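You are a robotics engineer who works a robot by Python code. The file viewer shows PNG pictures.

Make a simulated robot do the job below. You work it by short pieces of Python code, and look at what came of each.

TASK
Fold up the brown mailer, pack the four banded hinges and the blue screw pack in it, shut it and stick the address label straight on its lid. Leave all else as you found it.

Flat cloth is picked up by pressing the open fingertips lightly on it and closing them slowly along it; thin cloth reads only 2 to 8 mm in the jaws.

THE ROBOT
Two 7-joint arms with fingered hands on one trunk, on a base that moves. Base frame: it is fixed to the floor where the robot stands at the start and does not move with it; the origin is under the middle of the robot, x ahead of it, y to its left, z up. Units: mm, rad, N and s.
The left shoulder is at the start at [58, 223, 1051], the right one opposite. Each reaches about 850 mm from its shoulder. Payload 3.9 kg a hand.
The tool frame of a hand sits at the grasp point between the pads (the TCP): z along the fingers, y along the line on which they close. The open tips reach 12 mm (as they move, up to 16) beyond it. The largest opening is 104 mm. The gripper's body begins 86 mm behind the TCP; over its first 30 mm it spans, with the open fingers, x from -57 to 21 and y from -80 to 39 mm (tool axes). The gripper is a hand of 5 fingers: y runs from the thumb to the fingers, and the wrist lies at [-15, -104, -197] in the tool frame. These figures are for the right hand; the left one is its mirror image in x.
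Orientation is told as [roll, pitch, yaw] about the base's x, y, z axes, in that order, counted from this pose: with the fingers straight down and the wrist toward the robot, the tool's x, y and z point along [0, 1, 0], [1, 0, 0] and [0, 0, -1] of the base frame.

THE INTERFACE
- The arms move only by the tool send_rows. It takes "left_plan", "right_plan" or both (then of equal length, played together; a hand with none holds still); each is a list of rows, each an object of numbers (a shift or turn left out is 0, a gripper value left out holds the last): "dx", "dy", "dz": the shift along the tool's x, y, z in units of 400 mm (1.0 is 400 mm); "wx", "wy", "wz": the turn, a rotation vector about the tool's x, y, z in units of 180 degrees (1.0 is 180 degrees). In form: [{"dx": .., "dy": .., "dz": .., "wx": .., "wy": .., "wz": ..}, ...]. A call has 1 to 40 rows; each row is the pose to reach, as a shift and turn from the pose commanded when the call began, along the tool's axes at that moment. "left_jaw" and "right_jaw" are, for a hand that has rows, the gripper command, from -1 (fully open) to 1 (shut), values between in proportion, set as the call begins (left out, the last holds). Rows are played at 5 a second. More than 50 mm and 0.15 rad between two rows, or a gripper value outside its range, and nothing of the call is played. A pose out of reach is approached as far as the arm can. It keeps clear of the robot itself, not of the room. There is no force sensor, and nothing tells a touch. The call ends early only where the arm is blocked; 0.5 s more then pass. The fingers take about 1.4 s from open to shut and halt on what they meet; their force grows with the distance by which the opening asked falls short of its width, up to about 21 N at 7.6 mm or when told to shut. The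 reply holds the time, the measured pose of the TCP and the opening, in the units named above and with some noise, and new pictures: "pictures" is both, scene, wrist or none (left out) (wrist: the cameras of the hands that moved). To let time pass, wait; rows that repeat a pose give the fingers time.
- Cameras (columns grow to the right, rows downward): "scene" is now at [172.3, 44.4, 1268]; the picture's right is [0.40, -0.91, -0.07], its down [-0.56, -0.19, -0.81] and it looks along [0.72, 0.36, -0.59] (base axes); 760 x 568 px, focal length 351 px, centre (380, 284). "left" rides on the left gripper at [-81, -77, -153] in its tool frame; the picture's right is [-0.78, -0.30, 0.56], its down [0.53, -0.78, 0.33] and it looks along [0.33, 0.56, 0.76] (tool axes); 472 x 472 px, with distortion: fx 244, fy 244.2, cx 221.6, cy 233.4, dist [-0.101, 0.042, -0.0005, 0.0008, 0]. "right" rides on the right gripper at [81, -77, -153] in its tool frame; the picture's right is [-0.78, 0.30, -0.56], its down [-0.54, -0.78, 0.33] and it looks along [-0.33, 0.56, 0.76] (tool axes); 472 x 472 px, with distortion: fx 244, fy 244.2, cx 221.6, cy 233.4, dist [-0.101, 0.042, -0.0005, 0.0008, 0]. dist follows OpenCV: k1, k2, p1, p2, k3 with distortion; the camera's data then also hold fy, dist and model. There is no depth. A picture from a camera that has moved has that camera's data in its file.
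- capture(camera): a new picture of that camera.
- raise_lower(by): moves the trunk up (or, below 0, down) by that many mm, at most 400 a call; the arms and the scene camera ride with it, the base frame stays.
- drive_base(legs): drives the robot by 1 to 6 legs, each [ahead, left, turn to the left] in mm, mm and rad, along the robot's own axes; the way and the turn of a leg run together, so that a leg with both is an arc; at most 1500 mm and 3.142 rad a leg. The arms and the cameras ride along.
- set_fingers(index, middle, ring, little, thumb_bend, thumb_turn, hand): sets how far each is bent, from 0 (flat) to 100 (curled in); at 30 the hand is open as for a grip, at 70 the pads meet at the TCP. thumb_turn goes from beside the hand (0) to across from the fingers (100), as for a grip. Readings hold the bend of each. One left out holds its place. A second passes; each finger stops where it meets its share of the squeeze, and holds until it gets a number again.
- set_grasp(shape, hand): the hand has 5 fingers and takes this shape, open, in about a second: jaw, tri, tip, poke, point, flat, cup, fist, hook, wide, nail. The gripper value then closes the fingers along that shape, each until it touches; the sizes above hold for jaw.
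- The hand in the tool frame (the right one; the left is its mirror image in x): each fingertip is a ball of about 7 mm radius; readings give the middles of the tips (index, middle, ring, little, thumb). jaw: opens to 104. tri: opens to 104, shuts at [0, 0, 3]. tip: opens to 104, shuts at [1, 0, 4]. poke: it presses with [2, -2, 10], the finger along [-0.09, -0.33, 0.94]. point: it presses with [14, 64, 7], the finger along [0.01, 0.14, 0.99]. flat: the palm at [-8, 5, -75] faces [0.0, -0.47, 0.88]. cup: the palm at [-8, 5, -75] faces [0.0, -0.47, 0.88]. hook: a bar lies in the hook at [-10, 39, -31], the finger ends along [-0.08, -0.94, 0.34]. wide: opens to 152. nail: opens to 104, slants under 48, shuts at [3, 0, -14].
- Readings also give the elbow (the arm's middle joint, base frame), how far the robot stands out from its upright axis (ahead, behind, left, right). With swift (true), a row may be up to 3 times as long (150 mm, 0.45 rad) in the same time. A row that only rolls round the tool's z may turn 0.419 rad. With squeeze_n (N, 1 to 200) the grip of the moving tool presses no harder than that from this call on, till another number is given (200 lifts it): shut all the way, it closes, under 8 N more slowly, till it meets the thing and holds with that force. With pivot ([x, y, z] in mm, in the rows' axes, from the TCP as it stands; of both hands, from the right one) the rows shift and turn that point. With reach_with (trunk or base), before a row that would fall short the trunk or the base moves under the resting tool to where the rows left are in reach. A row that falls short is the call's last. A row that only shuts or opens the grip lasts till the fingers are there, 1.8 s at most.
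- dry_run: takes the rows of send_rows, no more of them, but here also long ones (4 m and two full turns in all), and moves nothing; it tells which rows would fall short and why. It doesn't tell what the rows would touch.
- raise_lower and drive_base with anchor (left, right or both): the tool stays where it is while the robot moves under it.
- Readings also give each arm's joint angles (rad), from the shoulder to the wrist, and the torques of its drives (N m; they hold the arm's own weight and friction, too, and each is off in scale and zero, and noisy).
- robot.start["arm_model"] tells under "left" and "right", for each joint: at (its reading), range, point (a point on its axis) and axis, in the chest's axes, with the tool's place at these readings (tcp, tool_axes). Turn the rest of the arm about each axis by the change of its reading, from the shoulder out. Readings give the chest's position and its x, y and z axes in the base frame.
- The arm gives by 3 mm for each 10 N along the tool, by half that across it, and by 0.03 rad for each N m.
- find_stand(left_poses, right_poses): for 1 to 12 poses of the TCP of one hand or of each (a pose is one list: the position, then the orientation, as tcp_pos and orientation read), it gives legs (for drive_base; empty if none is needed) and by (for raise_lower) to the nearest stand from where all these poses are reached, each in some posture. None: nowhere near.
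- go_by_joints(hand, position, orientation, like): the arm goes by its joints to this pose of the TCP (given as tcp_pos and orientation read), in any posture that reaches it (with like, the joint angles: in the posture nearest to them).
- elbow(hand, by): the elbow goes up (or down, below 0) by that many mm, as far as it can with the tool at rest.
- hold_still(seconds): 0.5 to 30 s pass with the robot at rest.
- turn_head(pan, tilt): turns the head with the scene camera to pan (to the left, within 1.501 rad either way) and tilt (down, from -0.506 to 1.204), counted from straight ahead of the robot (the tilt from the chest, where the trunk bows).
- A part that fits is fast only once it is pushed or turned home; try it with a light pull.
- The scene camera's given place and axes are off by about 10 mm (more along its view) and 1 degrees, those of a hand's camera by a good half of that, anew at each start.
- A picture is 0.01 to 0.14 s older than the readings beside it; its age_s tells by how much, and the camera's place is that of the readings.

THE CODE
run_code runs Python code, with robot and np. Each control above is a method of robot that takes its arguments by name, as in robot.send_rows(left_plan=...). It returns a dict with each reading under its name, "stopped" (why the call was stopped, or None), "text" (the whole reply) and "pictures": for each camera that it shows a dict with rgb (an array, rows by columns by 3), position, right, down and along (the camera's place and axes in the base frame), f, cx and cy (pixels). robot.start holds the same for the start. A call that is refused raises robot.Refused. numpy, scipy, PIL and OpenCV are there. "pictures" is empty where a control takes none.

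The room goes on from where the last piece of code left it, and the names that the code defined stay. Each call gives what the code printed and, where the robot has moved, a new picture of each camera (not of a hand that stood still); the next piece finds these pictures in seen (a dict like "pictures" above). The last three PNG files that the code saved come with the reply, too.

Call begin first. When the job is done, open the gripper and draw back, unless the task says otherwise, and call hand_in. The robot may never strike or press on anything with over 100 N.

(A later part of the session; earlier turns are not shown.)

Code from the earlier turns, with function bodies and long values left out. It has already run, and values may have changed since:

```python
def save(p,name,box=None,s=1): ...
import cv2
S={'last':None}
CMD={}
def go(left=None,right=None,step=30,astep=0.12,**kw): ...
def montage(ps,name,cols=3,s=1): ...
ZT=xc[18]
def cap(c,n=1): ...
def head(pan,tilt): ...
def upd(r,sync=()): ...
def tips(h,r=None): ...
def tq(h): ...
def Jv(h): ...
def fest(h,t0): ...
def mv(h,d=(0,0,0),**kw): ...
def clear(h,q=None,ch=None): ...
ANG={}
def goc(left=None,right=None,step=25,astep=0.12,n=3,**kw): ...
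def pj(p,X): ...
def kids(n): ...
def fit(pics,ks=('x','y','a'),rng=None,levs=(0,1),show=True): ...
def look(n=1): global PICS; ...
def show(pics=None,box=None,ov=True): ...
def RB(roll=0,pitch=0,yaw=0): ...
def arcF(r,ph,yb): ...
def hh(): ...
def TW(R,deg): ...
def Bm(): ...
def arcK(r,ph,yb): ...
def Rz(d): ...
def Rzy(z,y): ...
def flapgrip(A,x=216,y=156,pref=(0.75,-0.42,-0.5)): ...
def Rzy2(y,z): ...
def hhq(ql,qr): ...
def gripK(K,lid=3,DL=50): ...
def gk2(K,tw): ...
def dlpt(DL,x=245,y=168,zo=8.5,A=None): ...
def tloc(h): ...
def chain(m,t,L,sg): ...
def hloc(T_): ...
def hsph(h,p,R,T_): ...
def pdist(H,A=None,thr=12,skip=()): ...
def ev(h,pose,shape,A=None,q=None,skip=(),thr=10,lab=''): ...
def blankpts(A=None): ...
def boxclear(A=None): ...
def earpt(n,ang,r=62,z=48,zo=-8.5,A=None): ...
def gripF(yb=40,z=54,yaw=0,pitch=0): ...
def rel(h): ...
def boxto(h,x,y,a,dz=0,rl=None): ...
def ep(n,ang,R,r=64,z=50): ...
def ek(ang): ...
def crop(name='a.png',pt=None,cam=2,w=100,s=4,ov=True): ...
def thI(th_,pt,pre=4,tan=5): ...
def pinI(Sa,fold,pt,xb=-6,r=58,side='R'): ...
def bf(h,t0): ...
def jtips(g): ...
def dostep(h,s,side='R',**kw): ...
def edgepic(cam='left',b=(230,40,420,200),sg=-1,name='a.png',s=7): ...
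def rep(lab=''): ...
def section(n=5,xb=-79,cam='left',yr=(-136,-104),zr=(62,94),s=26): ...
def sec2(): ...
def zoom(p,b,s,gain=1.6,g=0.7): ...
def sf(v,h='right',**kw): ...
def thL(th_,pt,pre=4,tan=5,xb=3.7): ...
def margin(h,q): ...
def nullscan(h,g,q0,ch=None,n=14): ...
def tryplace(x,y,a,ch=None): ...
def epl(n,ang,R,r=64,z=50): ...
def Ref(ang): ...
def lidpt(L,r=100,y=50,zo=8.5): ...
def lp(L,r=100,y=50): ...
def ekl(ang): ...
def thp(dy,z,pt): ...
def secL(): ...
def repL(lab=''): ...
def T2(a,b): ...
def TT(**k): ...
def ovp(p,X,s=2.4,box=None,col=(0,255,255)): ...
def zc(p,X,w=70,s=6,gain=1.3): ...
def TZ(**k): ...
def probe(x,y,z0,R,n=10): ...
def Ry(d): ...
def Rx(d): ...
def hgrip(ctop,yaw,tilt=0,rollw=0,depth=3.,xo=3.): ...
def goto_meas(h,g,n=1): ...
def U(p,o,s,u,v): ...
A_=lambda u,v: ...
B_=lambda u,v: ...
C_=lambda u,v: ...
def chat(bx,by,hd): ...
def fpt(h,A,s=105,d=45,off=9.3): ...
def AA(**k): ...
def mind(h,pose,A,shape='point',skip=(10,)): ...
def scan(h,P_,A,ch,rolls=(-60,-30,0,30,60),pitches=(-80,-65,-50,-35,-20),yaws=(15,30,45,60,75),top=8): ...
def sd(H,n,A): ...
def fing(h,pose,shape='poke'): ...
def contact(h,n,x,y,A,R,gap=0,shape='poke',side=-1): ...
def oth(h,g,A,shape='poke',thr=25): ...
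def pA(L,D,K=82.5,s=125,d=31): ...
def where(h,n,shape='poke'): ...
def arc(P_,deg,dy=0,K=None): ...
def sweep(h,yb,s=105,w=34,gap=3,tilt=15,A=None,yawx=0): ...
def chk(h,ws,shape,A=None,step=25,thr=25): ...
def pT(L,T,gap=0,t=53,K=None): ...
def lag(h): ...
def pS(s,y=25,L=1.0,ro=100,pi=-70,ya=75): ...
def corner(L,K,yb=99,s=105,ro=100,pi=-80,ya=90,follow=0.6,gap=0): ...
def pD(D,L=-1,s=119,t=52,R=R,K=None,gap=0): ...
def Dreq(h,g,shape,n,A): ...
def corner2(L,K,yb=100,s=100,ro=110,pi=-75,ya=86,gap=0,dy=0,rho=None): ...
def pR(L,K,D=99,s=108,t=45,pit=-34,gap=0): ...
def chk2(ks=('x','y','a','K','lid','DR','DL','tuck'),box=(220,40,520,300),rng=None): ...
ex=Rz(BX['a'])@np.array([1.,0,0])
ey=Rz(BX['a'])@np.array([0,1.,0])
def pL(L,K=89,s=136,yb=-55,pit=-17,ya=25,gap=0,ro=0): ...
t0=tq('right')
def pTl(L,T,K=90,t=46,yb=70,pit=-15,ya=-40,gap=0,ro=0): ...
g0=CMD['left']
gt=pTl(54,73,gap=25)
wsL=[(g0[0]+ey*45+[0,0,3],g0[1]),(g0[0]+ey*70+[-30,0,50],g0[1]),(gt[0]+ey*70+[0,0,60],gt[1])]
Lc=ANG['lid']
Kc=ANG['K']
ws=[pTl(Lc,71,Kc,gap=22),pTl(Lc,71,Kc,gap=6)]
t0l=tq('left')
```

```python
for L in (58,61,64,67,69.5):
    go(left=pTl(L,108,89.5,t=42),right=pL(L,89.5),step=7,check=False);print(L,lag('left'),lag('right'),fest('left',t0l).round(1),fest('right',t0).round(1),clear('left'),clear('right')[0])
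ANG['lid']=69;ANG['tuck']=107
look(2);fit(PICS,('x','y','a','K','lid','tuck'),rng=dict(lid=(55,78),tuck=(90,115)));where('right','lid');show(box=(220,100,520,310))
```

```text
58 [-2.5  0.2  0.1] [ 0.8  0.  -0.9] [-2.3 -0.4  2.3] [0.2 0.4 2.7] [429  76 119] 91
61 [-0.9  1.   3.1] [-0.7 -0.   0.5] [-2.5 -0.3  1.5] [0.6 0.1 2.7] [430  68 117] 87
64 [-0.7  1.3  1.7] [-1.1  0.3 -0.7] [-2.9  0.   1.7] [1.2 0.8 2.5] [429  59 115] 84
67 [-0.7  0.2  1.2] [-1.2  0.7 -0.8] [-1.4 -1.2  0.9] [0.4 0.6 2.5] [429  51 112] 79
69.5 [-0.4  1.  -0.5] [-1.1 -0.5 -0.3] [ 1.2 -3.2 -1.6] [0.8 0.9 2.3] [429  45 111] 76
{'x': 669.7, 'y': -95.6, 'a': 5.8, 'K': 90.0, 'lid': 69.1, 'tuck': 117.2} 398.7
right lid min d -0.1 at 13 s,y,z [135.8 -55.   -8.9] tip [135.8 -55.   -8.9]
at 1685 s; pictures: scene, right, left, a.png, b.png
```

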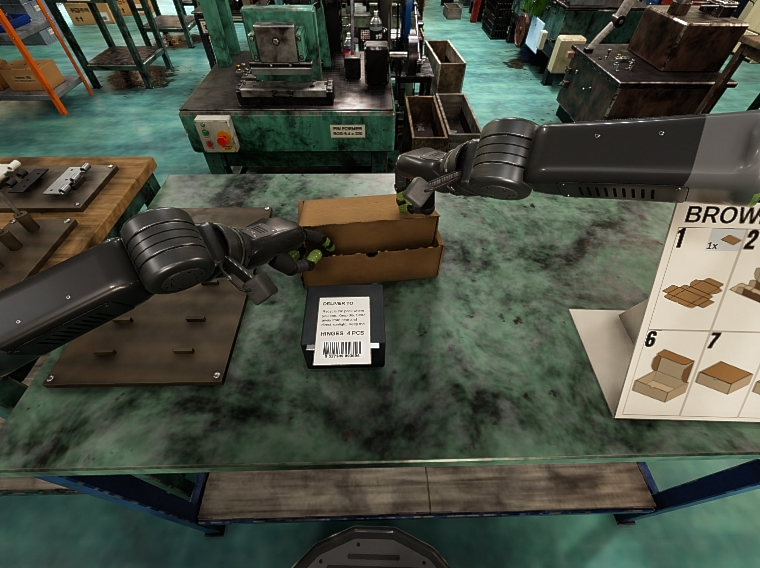

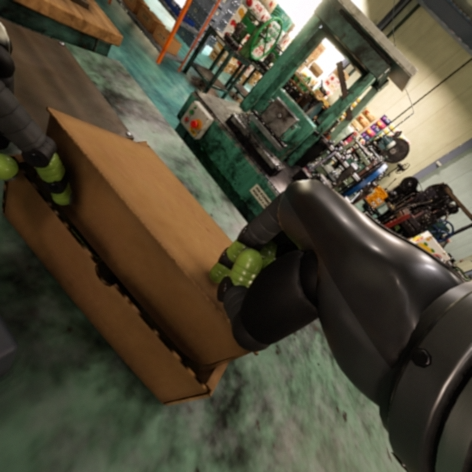

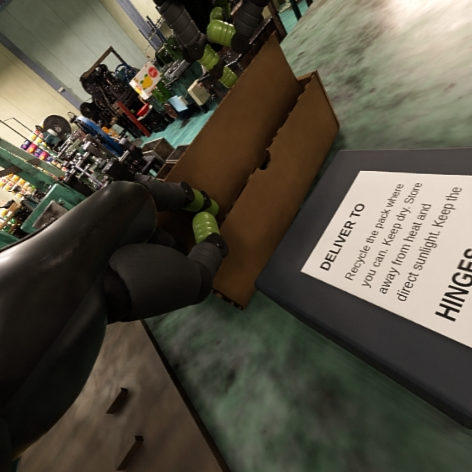

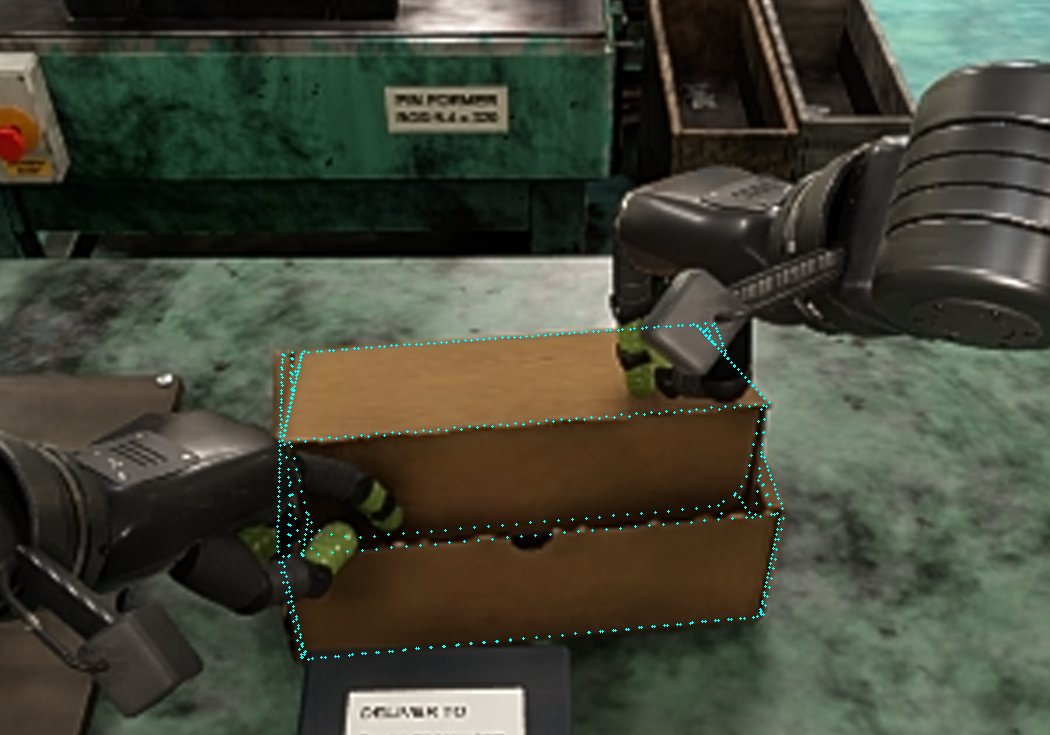

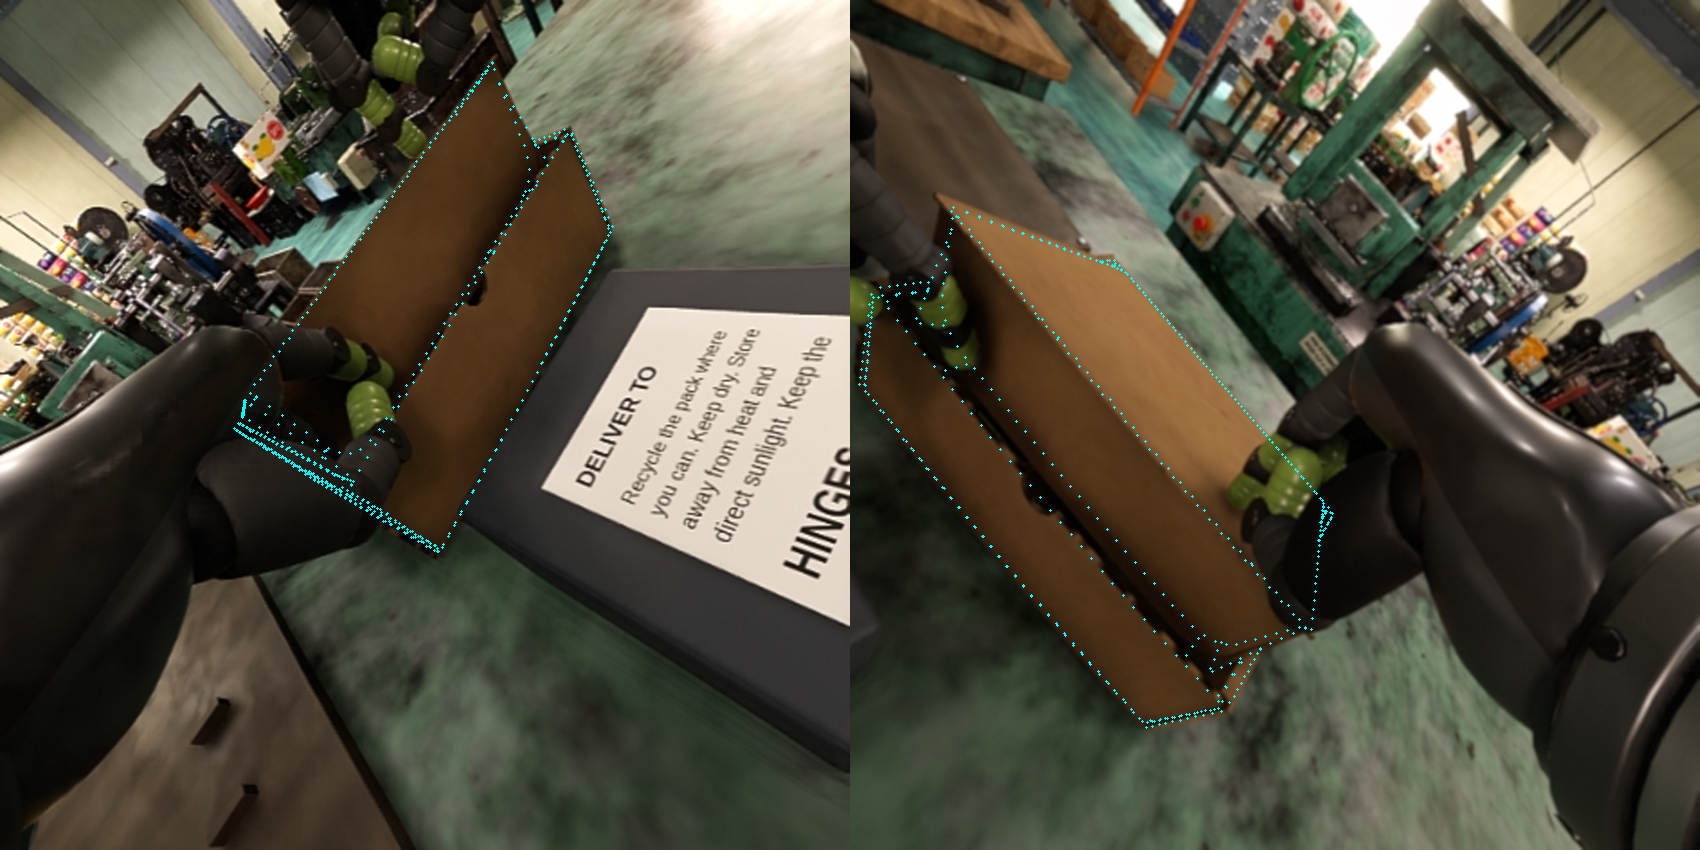

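```python
g0=CMD['left']
go(left=[(g0[0]-ex*6+[0,0,1],g0[1]),(g0[0]-ex*14+[0,0,4],g0[1]),(g0[0]-ex*25+[0,0,15],g0[1])],step=4)
go(left=[(g0[0]-ex*40+ey*20+[0,0,60],g0[1])],step=15)
ANG['tuck']=101
t0=tq('right')
for L in (72,75,78,81,84,86):
    go(right=pL(L,90),step=7,check=False);print(L,lag('right'),fest('right',t0).round(1),clear('right')[0])
ANG['lid']=85;ANG['tuck']=91
look(2);fit(PICS,('x','y','a','K','lid'),rng=dict(lid=(70,91)));where('right','lid');show(box=(220,100,520,310))
```

```text
72 [-0.2 -0.1  1. ] [ 1.1 -0.1 -0.5] 73
75 [-3.1  0.2 -0.2] [-2.2 -1.5  0.3] 70
78 [-0.5 -0.5  0.5] [-0.7 -0.   0.7] 66
81 [-0.8 -0.5  1. ] [-0.9 -0.3  1. ] 62
84 [-1.   0.3  1.4] [2.4 0.8 0.4] 57
86 [-0.9  0.7  1. ] [2.2 1.4 0.2] 54
{'x': 669.5, 'y': -95.3, 'a': 5.8, 'K': 91.0, 'lid': 84.9} 420.1
right lid min d 0.7 at 13 s,y,z [135.4 -54.5  -9.7] tip [135.4 -54.5  -9.7]
at 1694 s; pictures: scene, right, left, a.png, b.png
```

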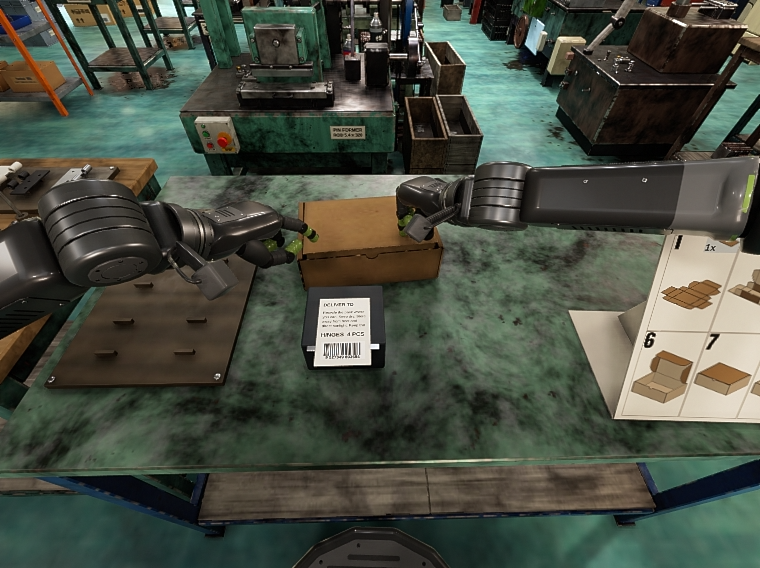

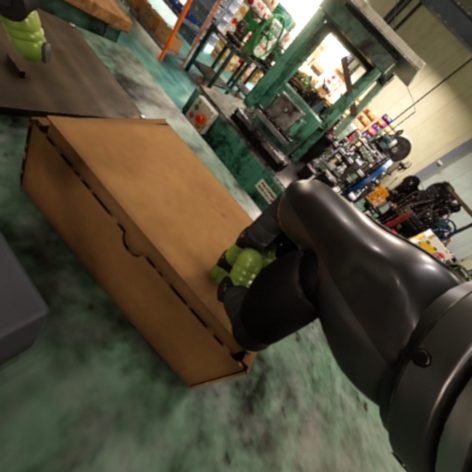

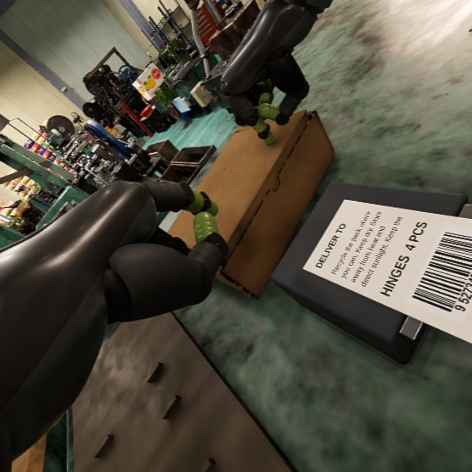

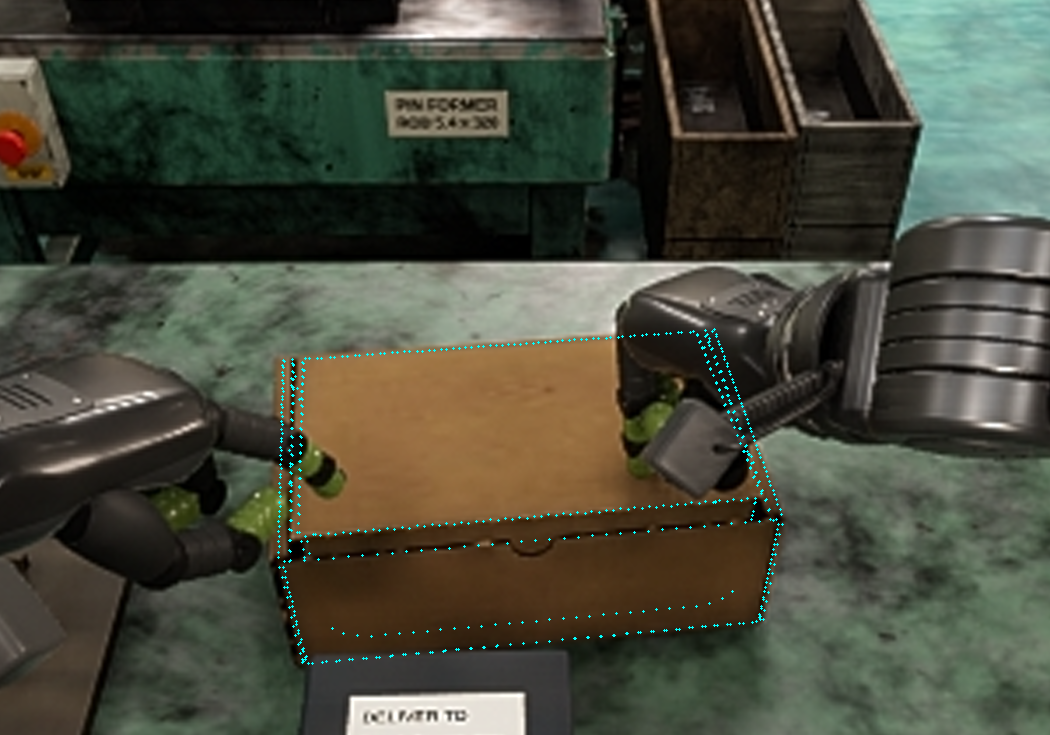

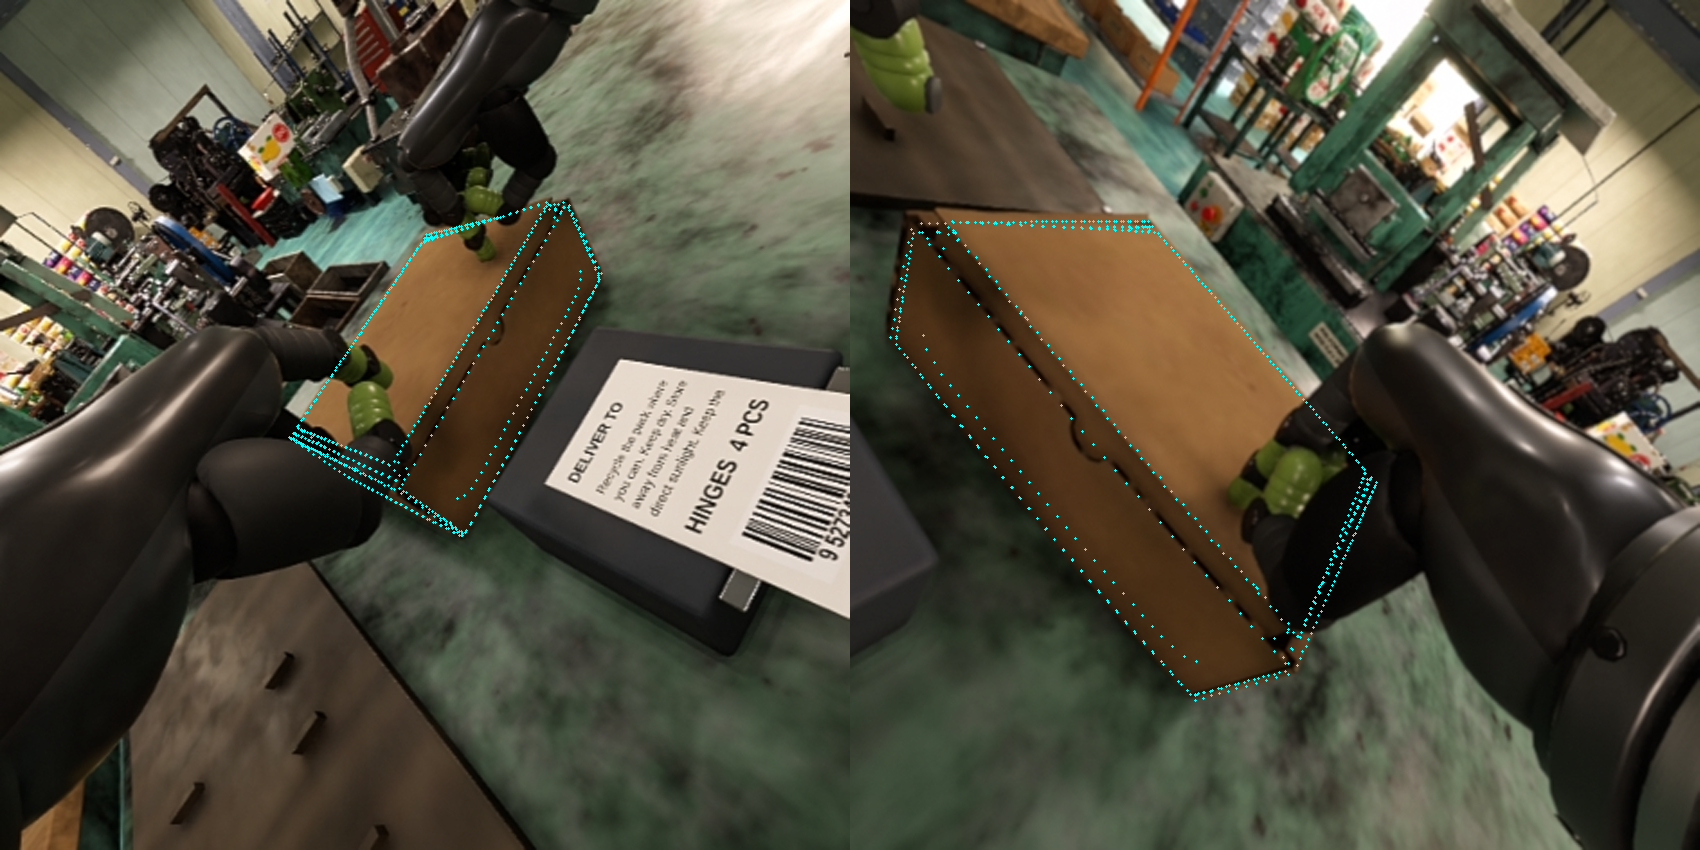

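```python
t0=tq('right')
for i in range(12):
    mv('right',(0,0,-2),check=False);f=fest('right',t0);print(CMD['right'][0].round(1),lag('right'),f.round(1),(tips('right')[0][2]-ZT).round(1))
    if f[2]>13: break
look(2);ANG['lid']=90;fit(PICS,('x','y','a','K','lid'));where('right','lid');show(box=(220,100,520,310),ov=False)
```

```text
[ 623.  -159.1  896.8] [-0.8 -1.3  1. ] [-0.9 -1.2  0.2] 96.3
[ 623.  -159.1  894.8] [-0.7 -0.8  0.8] [-1.7 -1.7 -0.1] 94.0
[ 623.  -159.1  892.8] [-2.2  0.1  1.6] [-1.6 -1.1  0.9] 92.8
[ 623.  -159.1  890.8] [-1.  -0.4  0.9] [-0.   0.7 -2.1] 90.1
[ 623.  -159.1  888.8] [-1.   0.2 -0.2] [-3.2 -1.7 -0.1] 88.1
[ 623.  -159.1  886.8] [-0.9  0.3  1.7] [-2.  -1.7 -0.1] 88.0
[ 623.  -159.1  884.8] [-1.5  0.8  1.2] [-3.  -2.5  2.1] 85.5
[ 623.  -159.1  882.8] [-0.4 -0.2  4. ] [-1.  -1.1  5.4] 86.4
[ 623.  -159.1  880.8] [-0.9 -0.4  6. ] [-0.5 -1.1  6.8] 86.4
[ 623.  -159.1  878.8] [-0.2  0.2  7.6] [ 0.4 -1.4 12.3] 85.3
[ 623.  -159.1  876.8] [0.2 0.3 9.6] [-0.8 -1.7 16.1] 85.3
{'x': 670.1, 'y': -95.6, 'a': 5.7, 'K': 89.4, 'lid': 92.0} 421.5
right lid min d 0.5 at 13 s,y,z [135.6 -54.8  -9.5] tip [135.6 -54.8  -9.5]
at 1701 s; pictures: scene, right, a.png, b.png
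```

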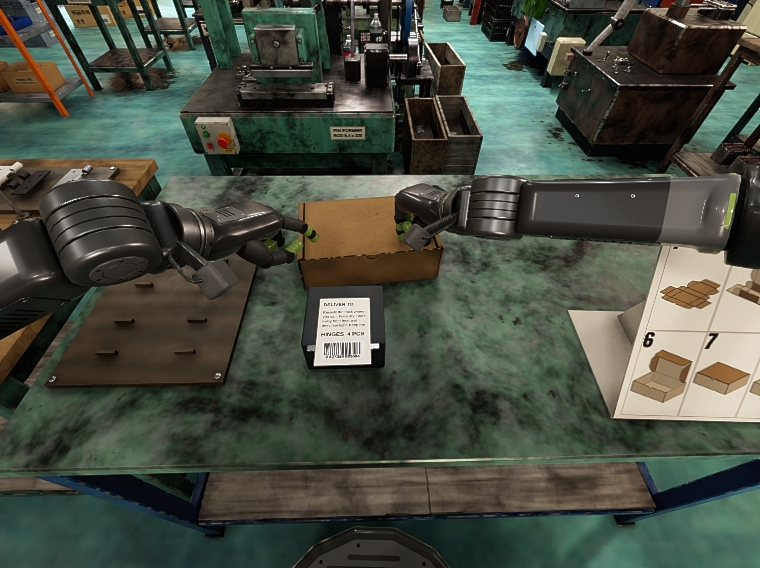

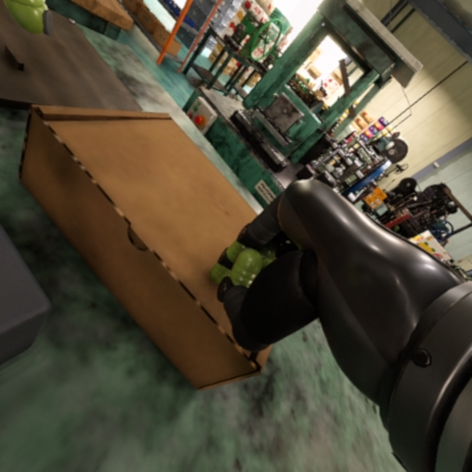

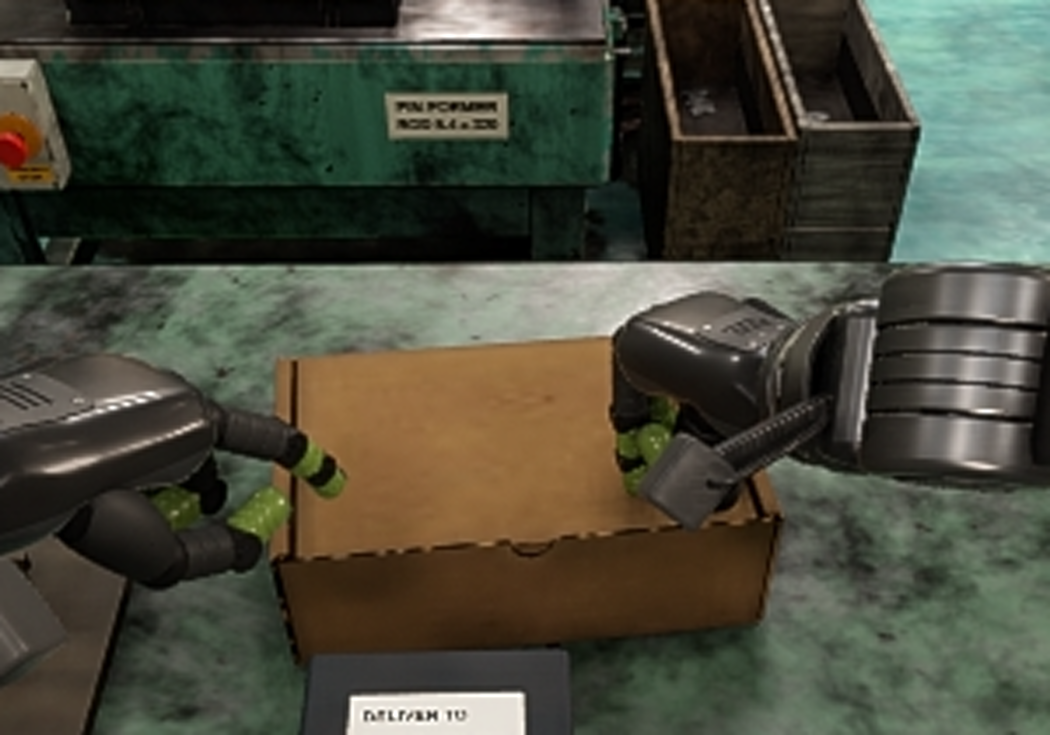

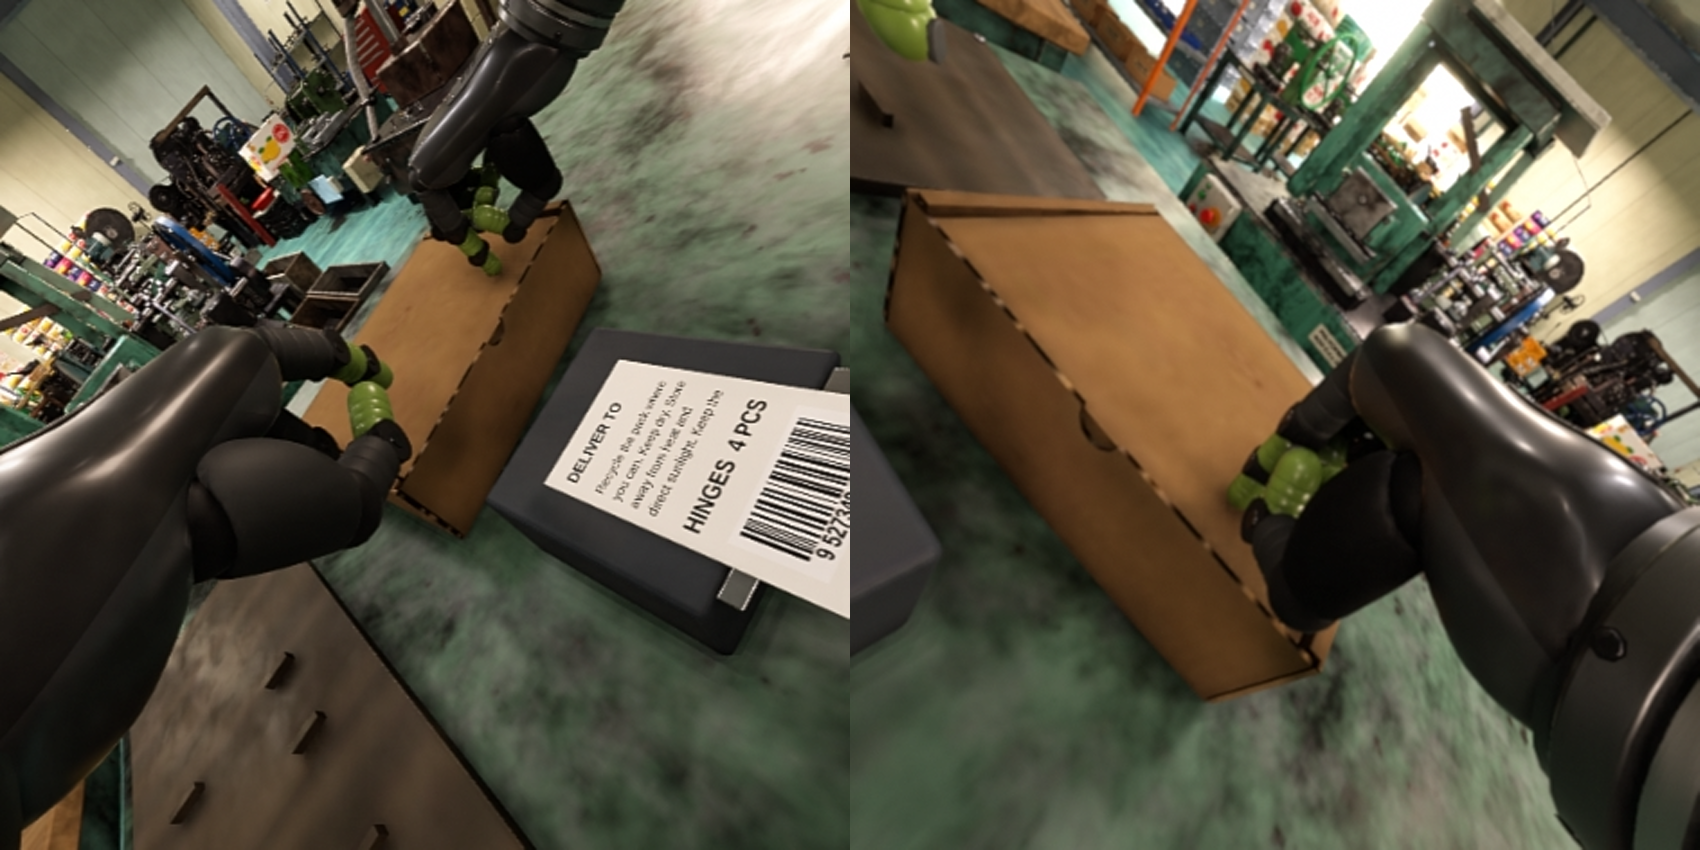

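```python
upd(robot.hold_still(seconds=1.5),())
mv('right',(0,0,16),step=3,check=False);mv('right',(0,0,30),step=8,check=False)
mv('right',(-10,-40,70),step=20,check=False)
g0=CMD['left'];go(left=(g0[0]+[0,60,40],g0[1]),step=20)
upd(robot.hold_still(seconds=2),())
look(3);fit(PICS,('x','y','a','K','lid'),rng=dict(lid=(75,93)));show(box=(250,150,500,390),ov=False);print(clear('right'))
```

```text
{'x': 670.5, 'y': -93.0, 'a': 5.6, 'K': 91.9, 'lid': 88.7} 535.0
[102 192 234]
at 1710 s; pictures: scene, right, left, a.png, b.png
```

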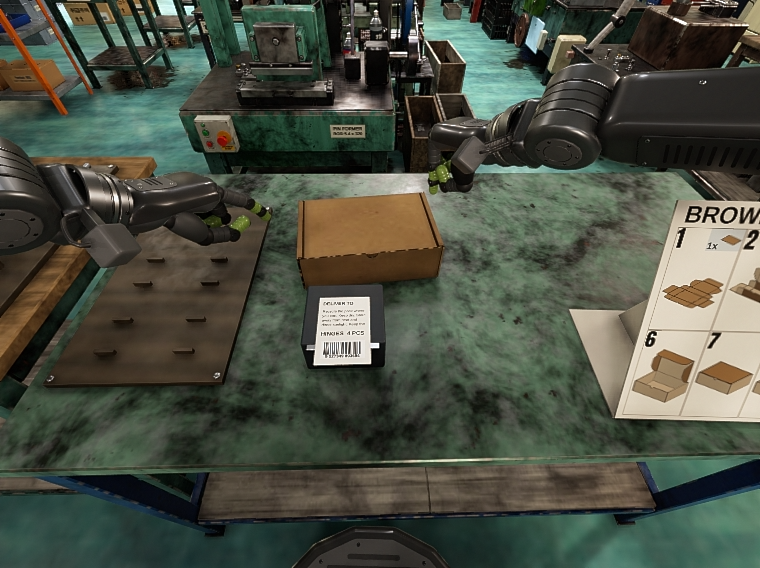

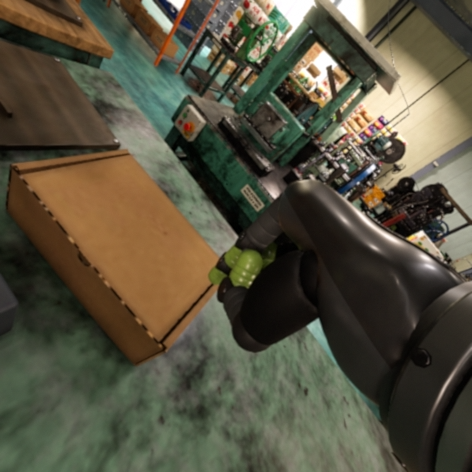

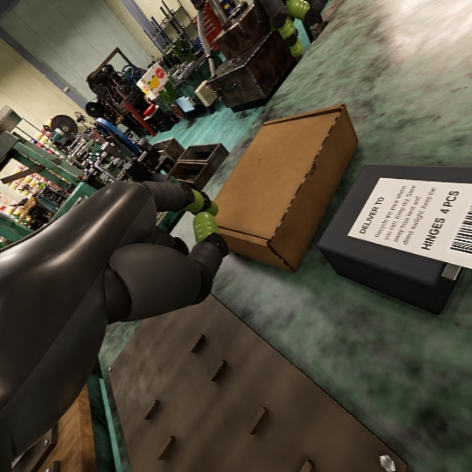

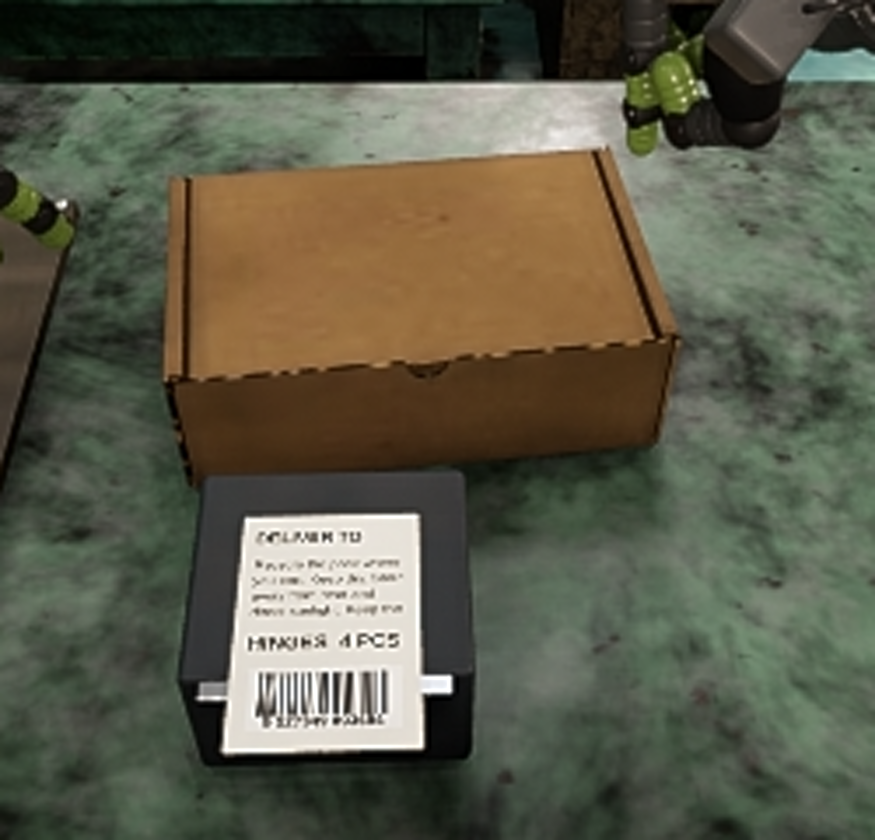

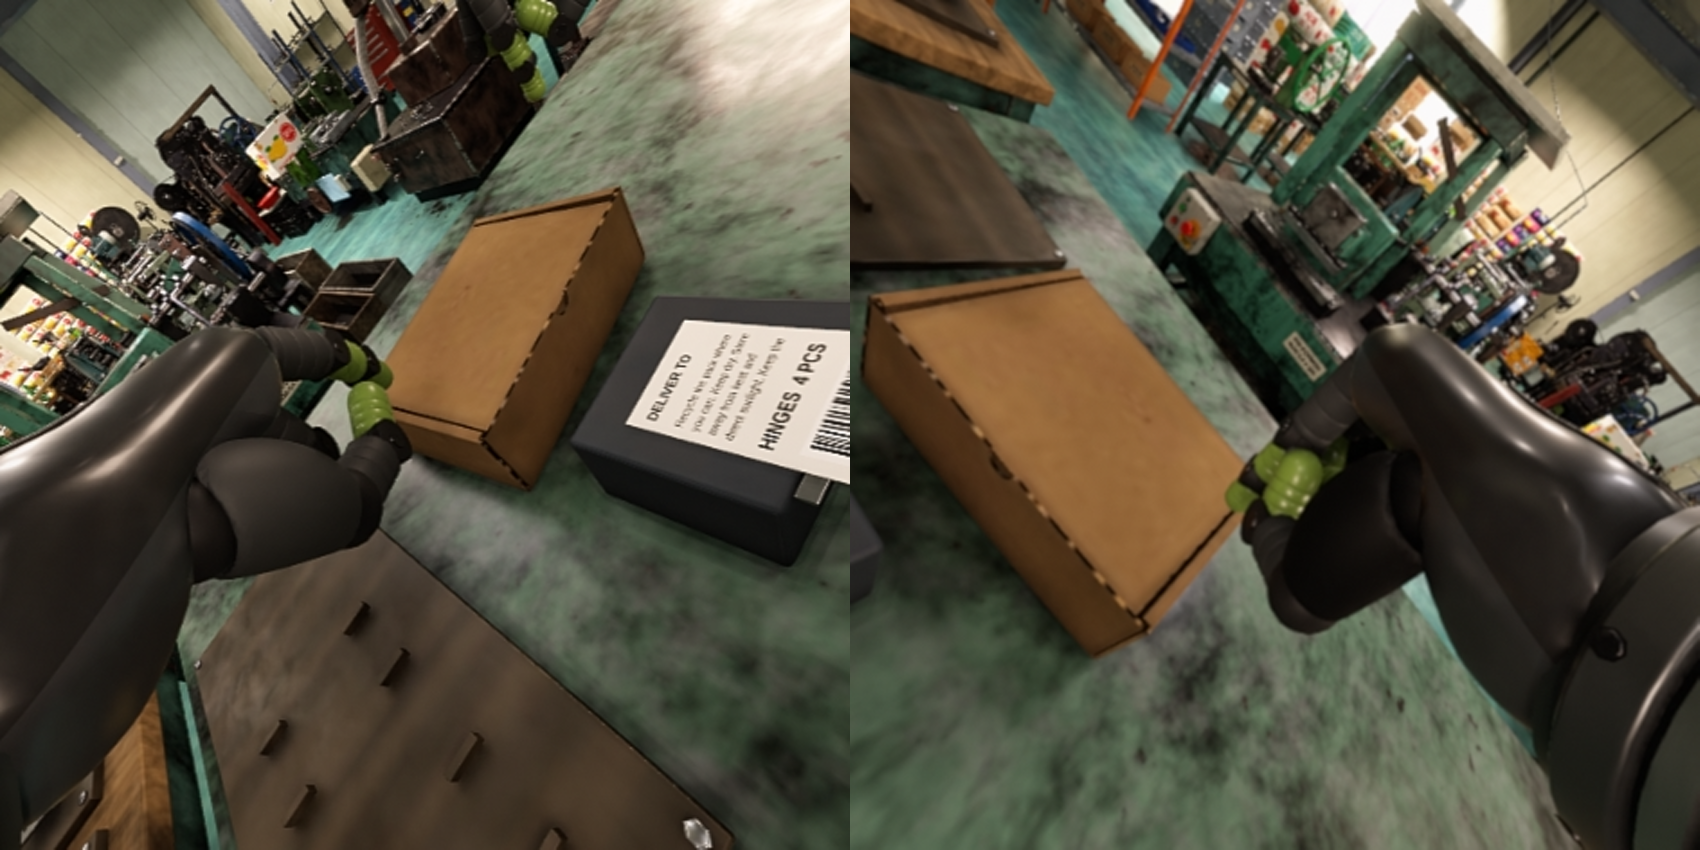

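```python
head(-0.95,0.75);pc=cap('scene',4);save(pc,'c.png',s=1.8)
head(0.03,0.72)
```

```text
at 1713 s; pictures: scene, c.png
```

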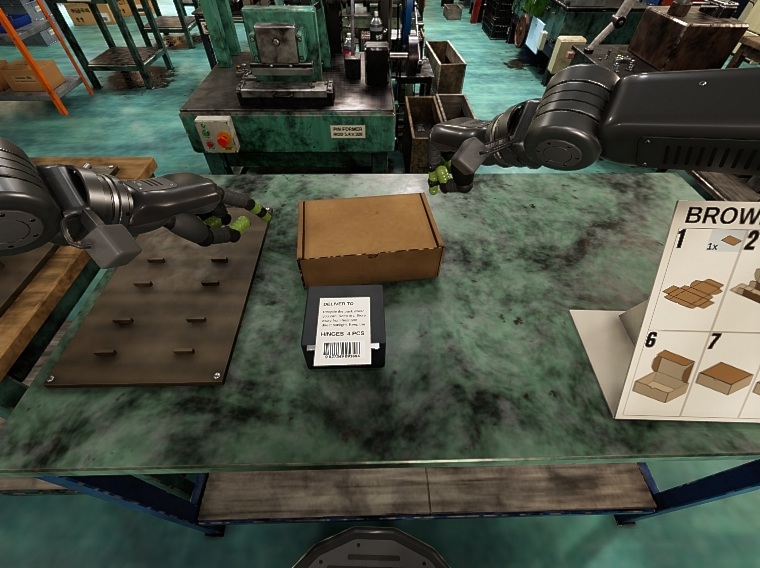

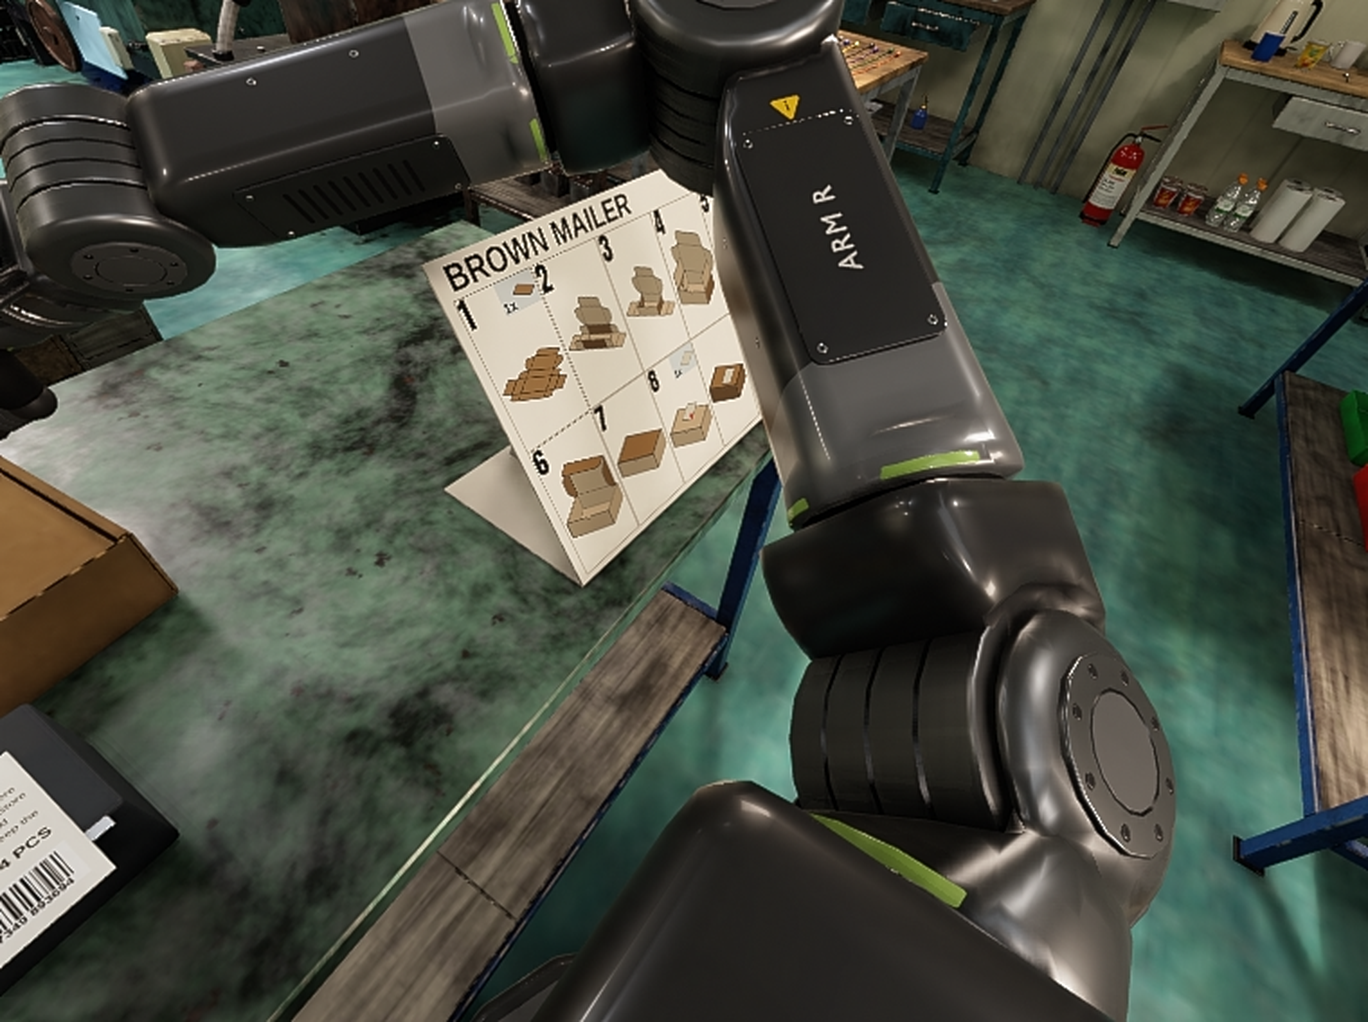

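```python
P0=np.array([322,-443,ZT+2.]);P1=np.array([303,-865,ZT+2.]);P2=np.array([470,-447,1063.])
u=np.linspace(0.35,1.02,1300);v=np.linspace(0.55,-0.02,800)
X=P0+u[None,:,None]*(P1-P0)+v[:,None,None]*(P2-P0)
uv=pj(pc,X.reshape(-1,3)).reshape(800,1300,2).astype(np.float32)
save(cv2.remap(pc['rgb'],uv[...,0],uv[...,1],cv2.INTER_CUBIC),'c.png')
look(3)
save(zoom(PICS[0],(285,270,405,380),8,1.5,0.6),'a.png');save(zoom(PICS[1],(300,140,472,330),5,1.5,0.6),'b.png')
```

```text
at 1713 s; pictures: c.png, a.png, b.png
```

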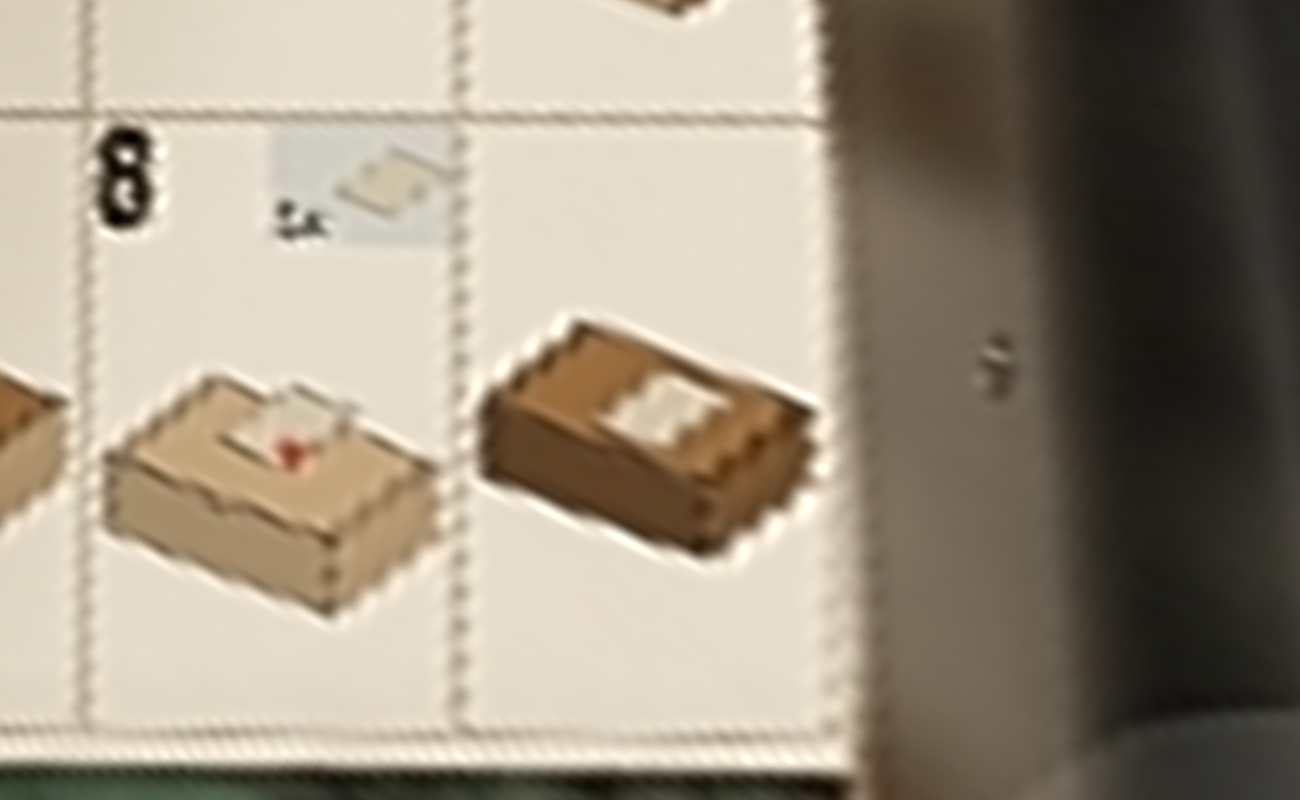

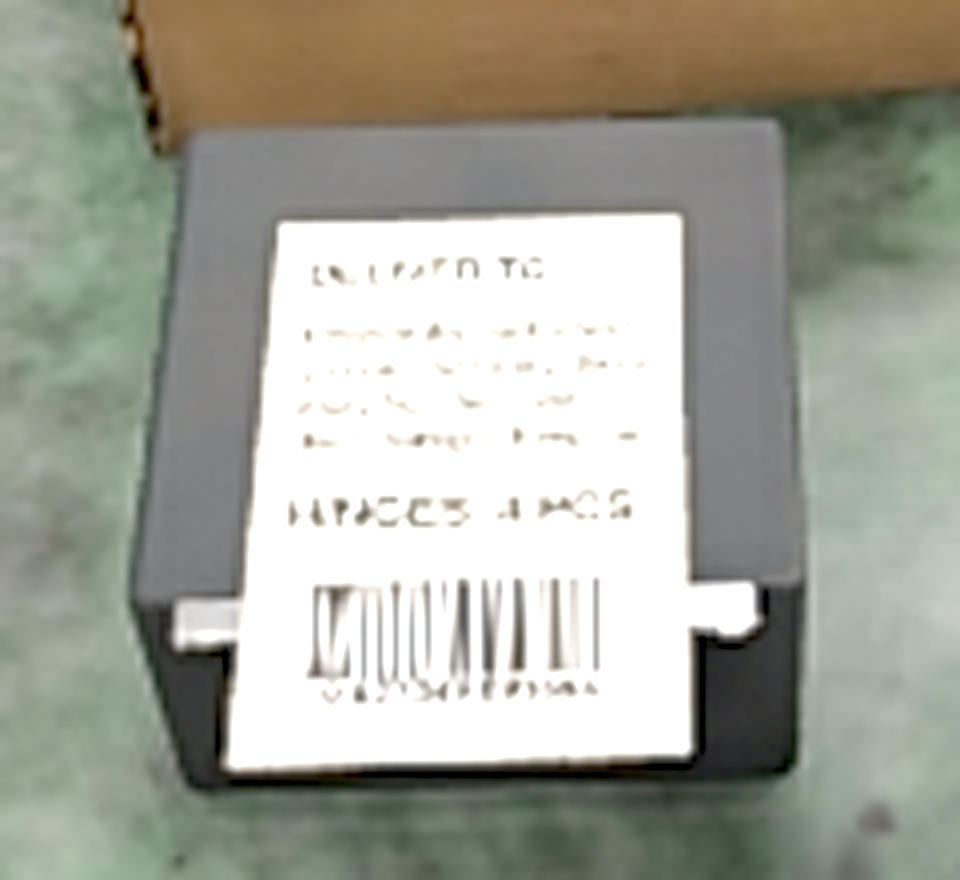

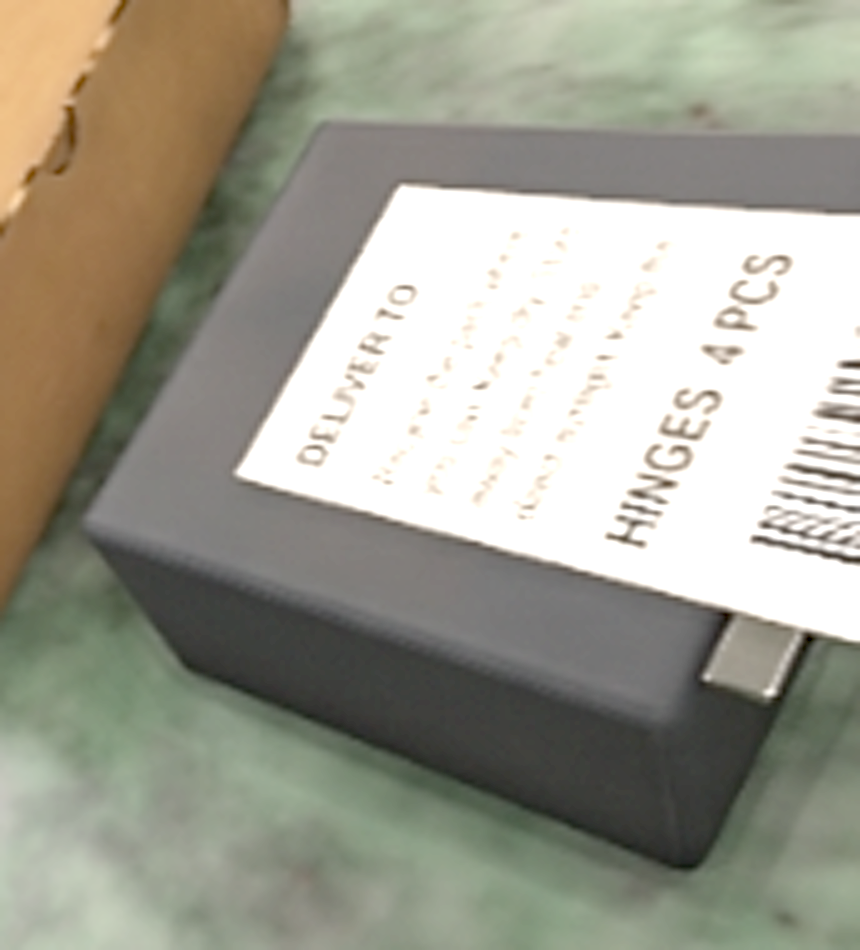

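```python
g0=CMD['left'];print(g0[0]);LV=[PICS[0]]
ws=[(np.array([440,90,975.]),RB(0,-15,-55)),(np.array([470,70,905.]),RB(0,-25,-60))]
chk('left',ws,'point')
for w in ws:
    goc(left=w,step=20);LV.append(cap('left',3));print(clear('left'))
montage([cv2.resize(p['rgb'],None,fx=2,fy=2,interpolation=cv2.INTER_CUBIC) for p in LV[1:]],'b.png',2)
```

```text
[503.69   88.4   976.568]
left {'disp': (45, 10)} [515 105 120] 0.0 [ 1.   1.3 -0.9  2.2  1.5 -0.5 -0.1]
[524 169 191]
[515 106 120]
at 1717 s; pictures: scene, left, b.png
```

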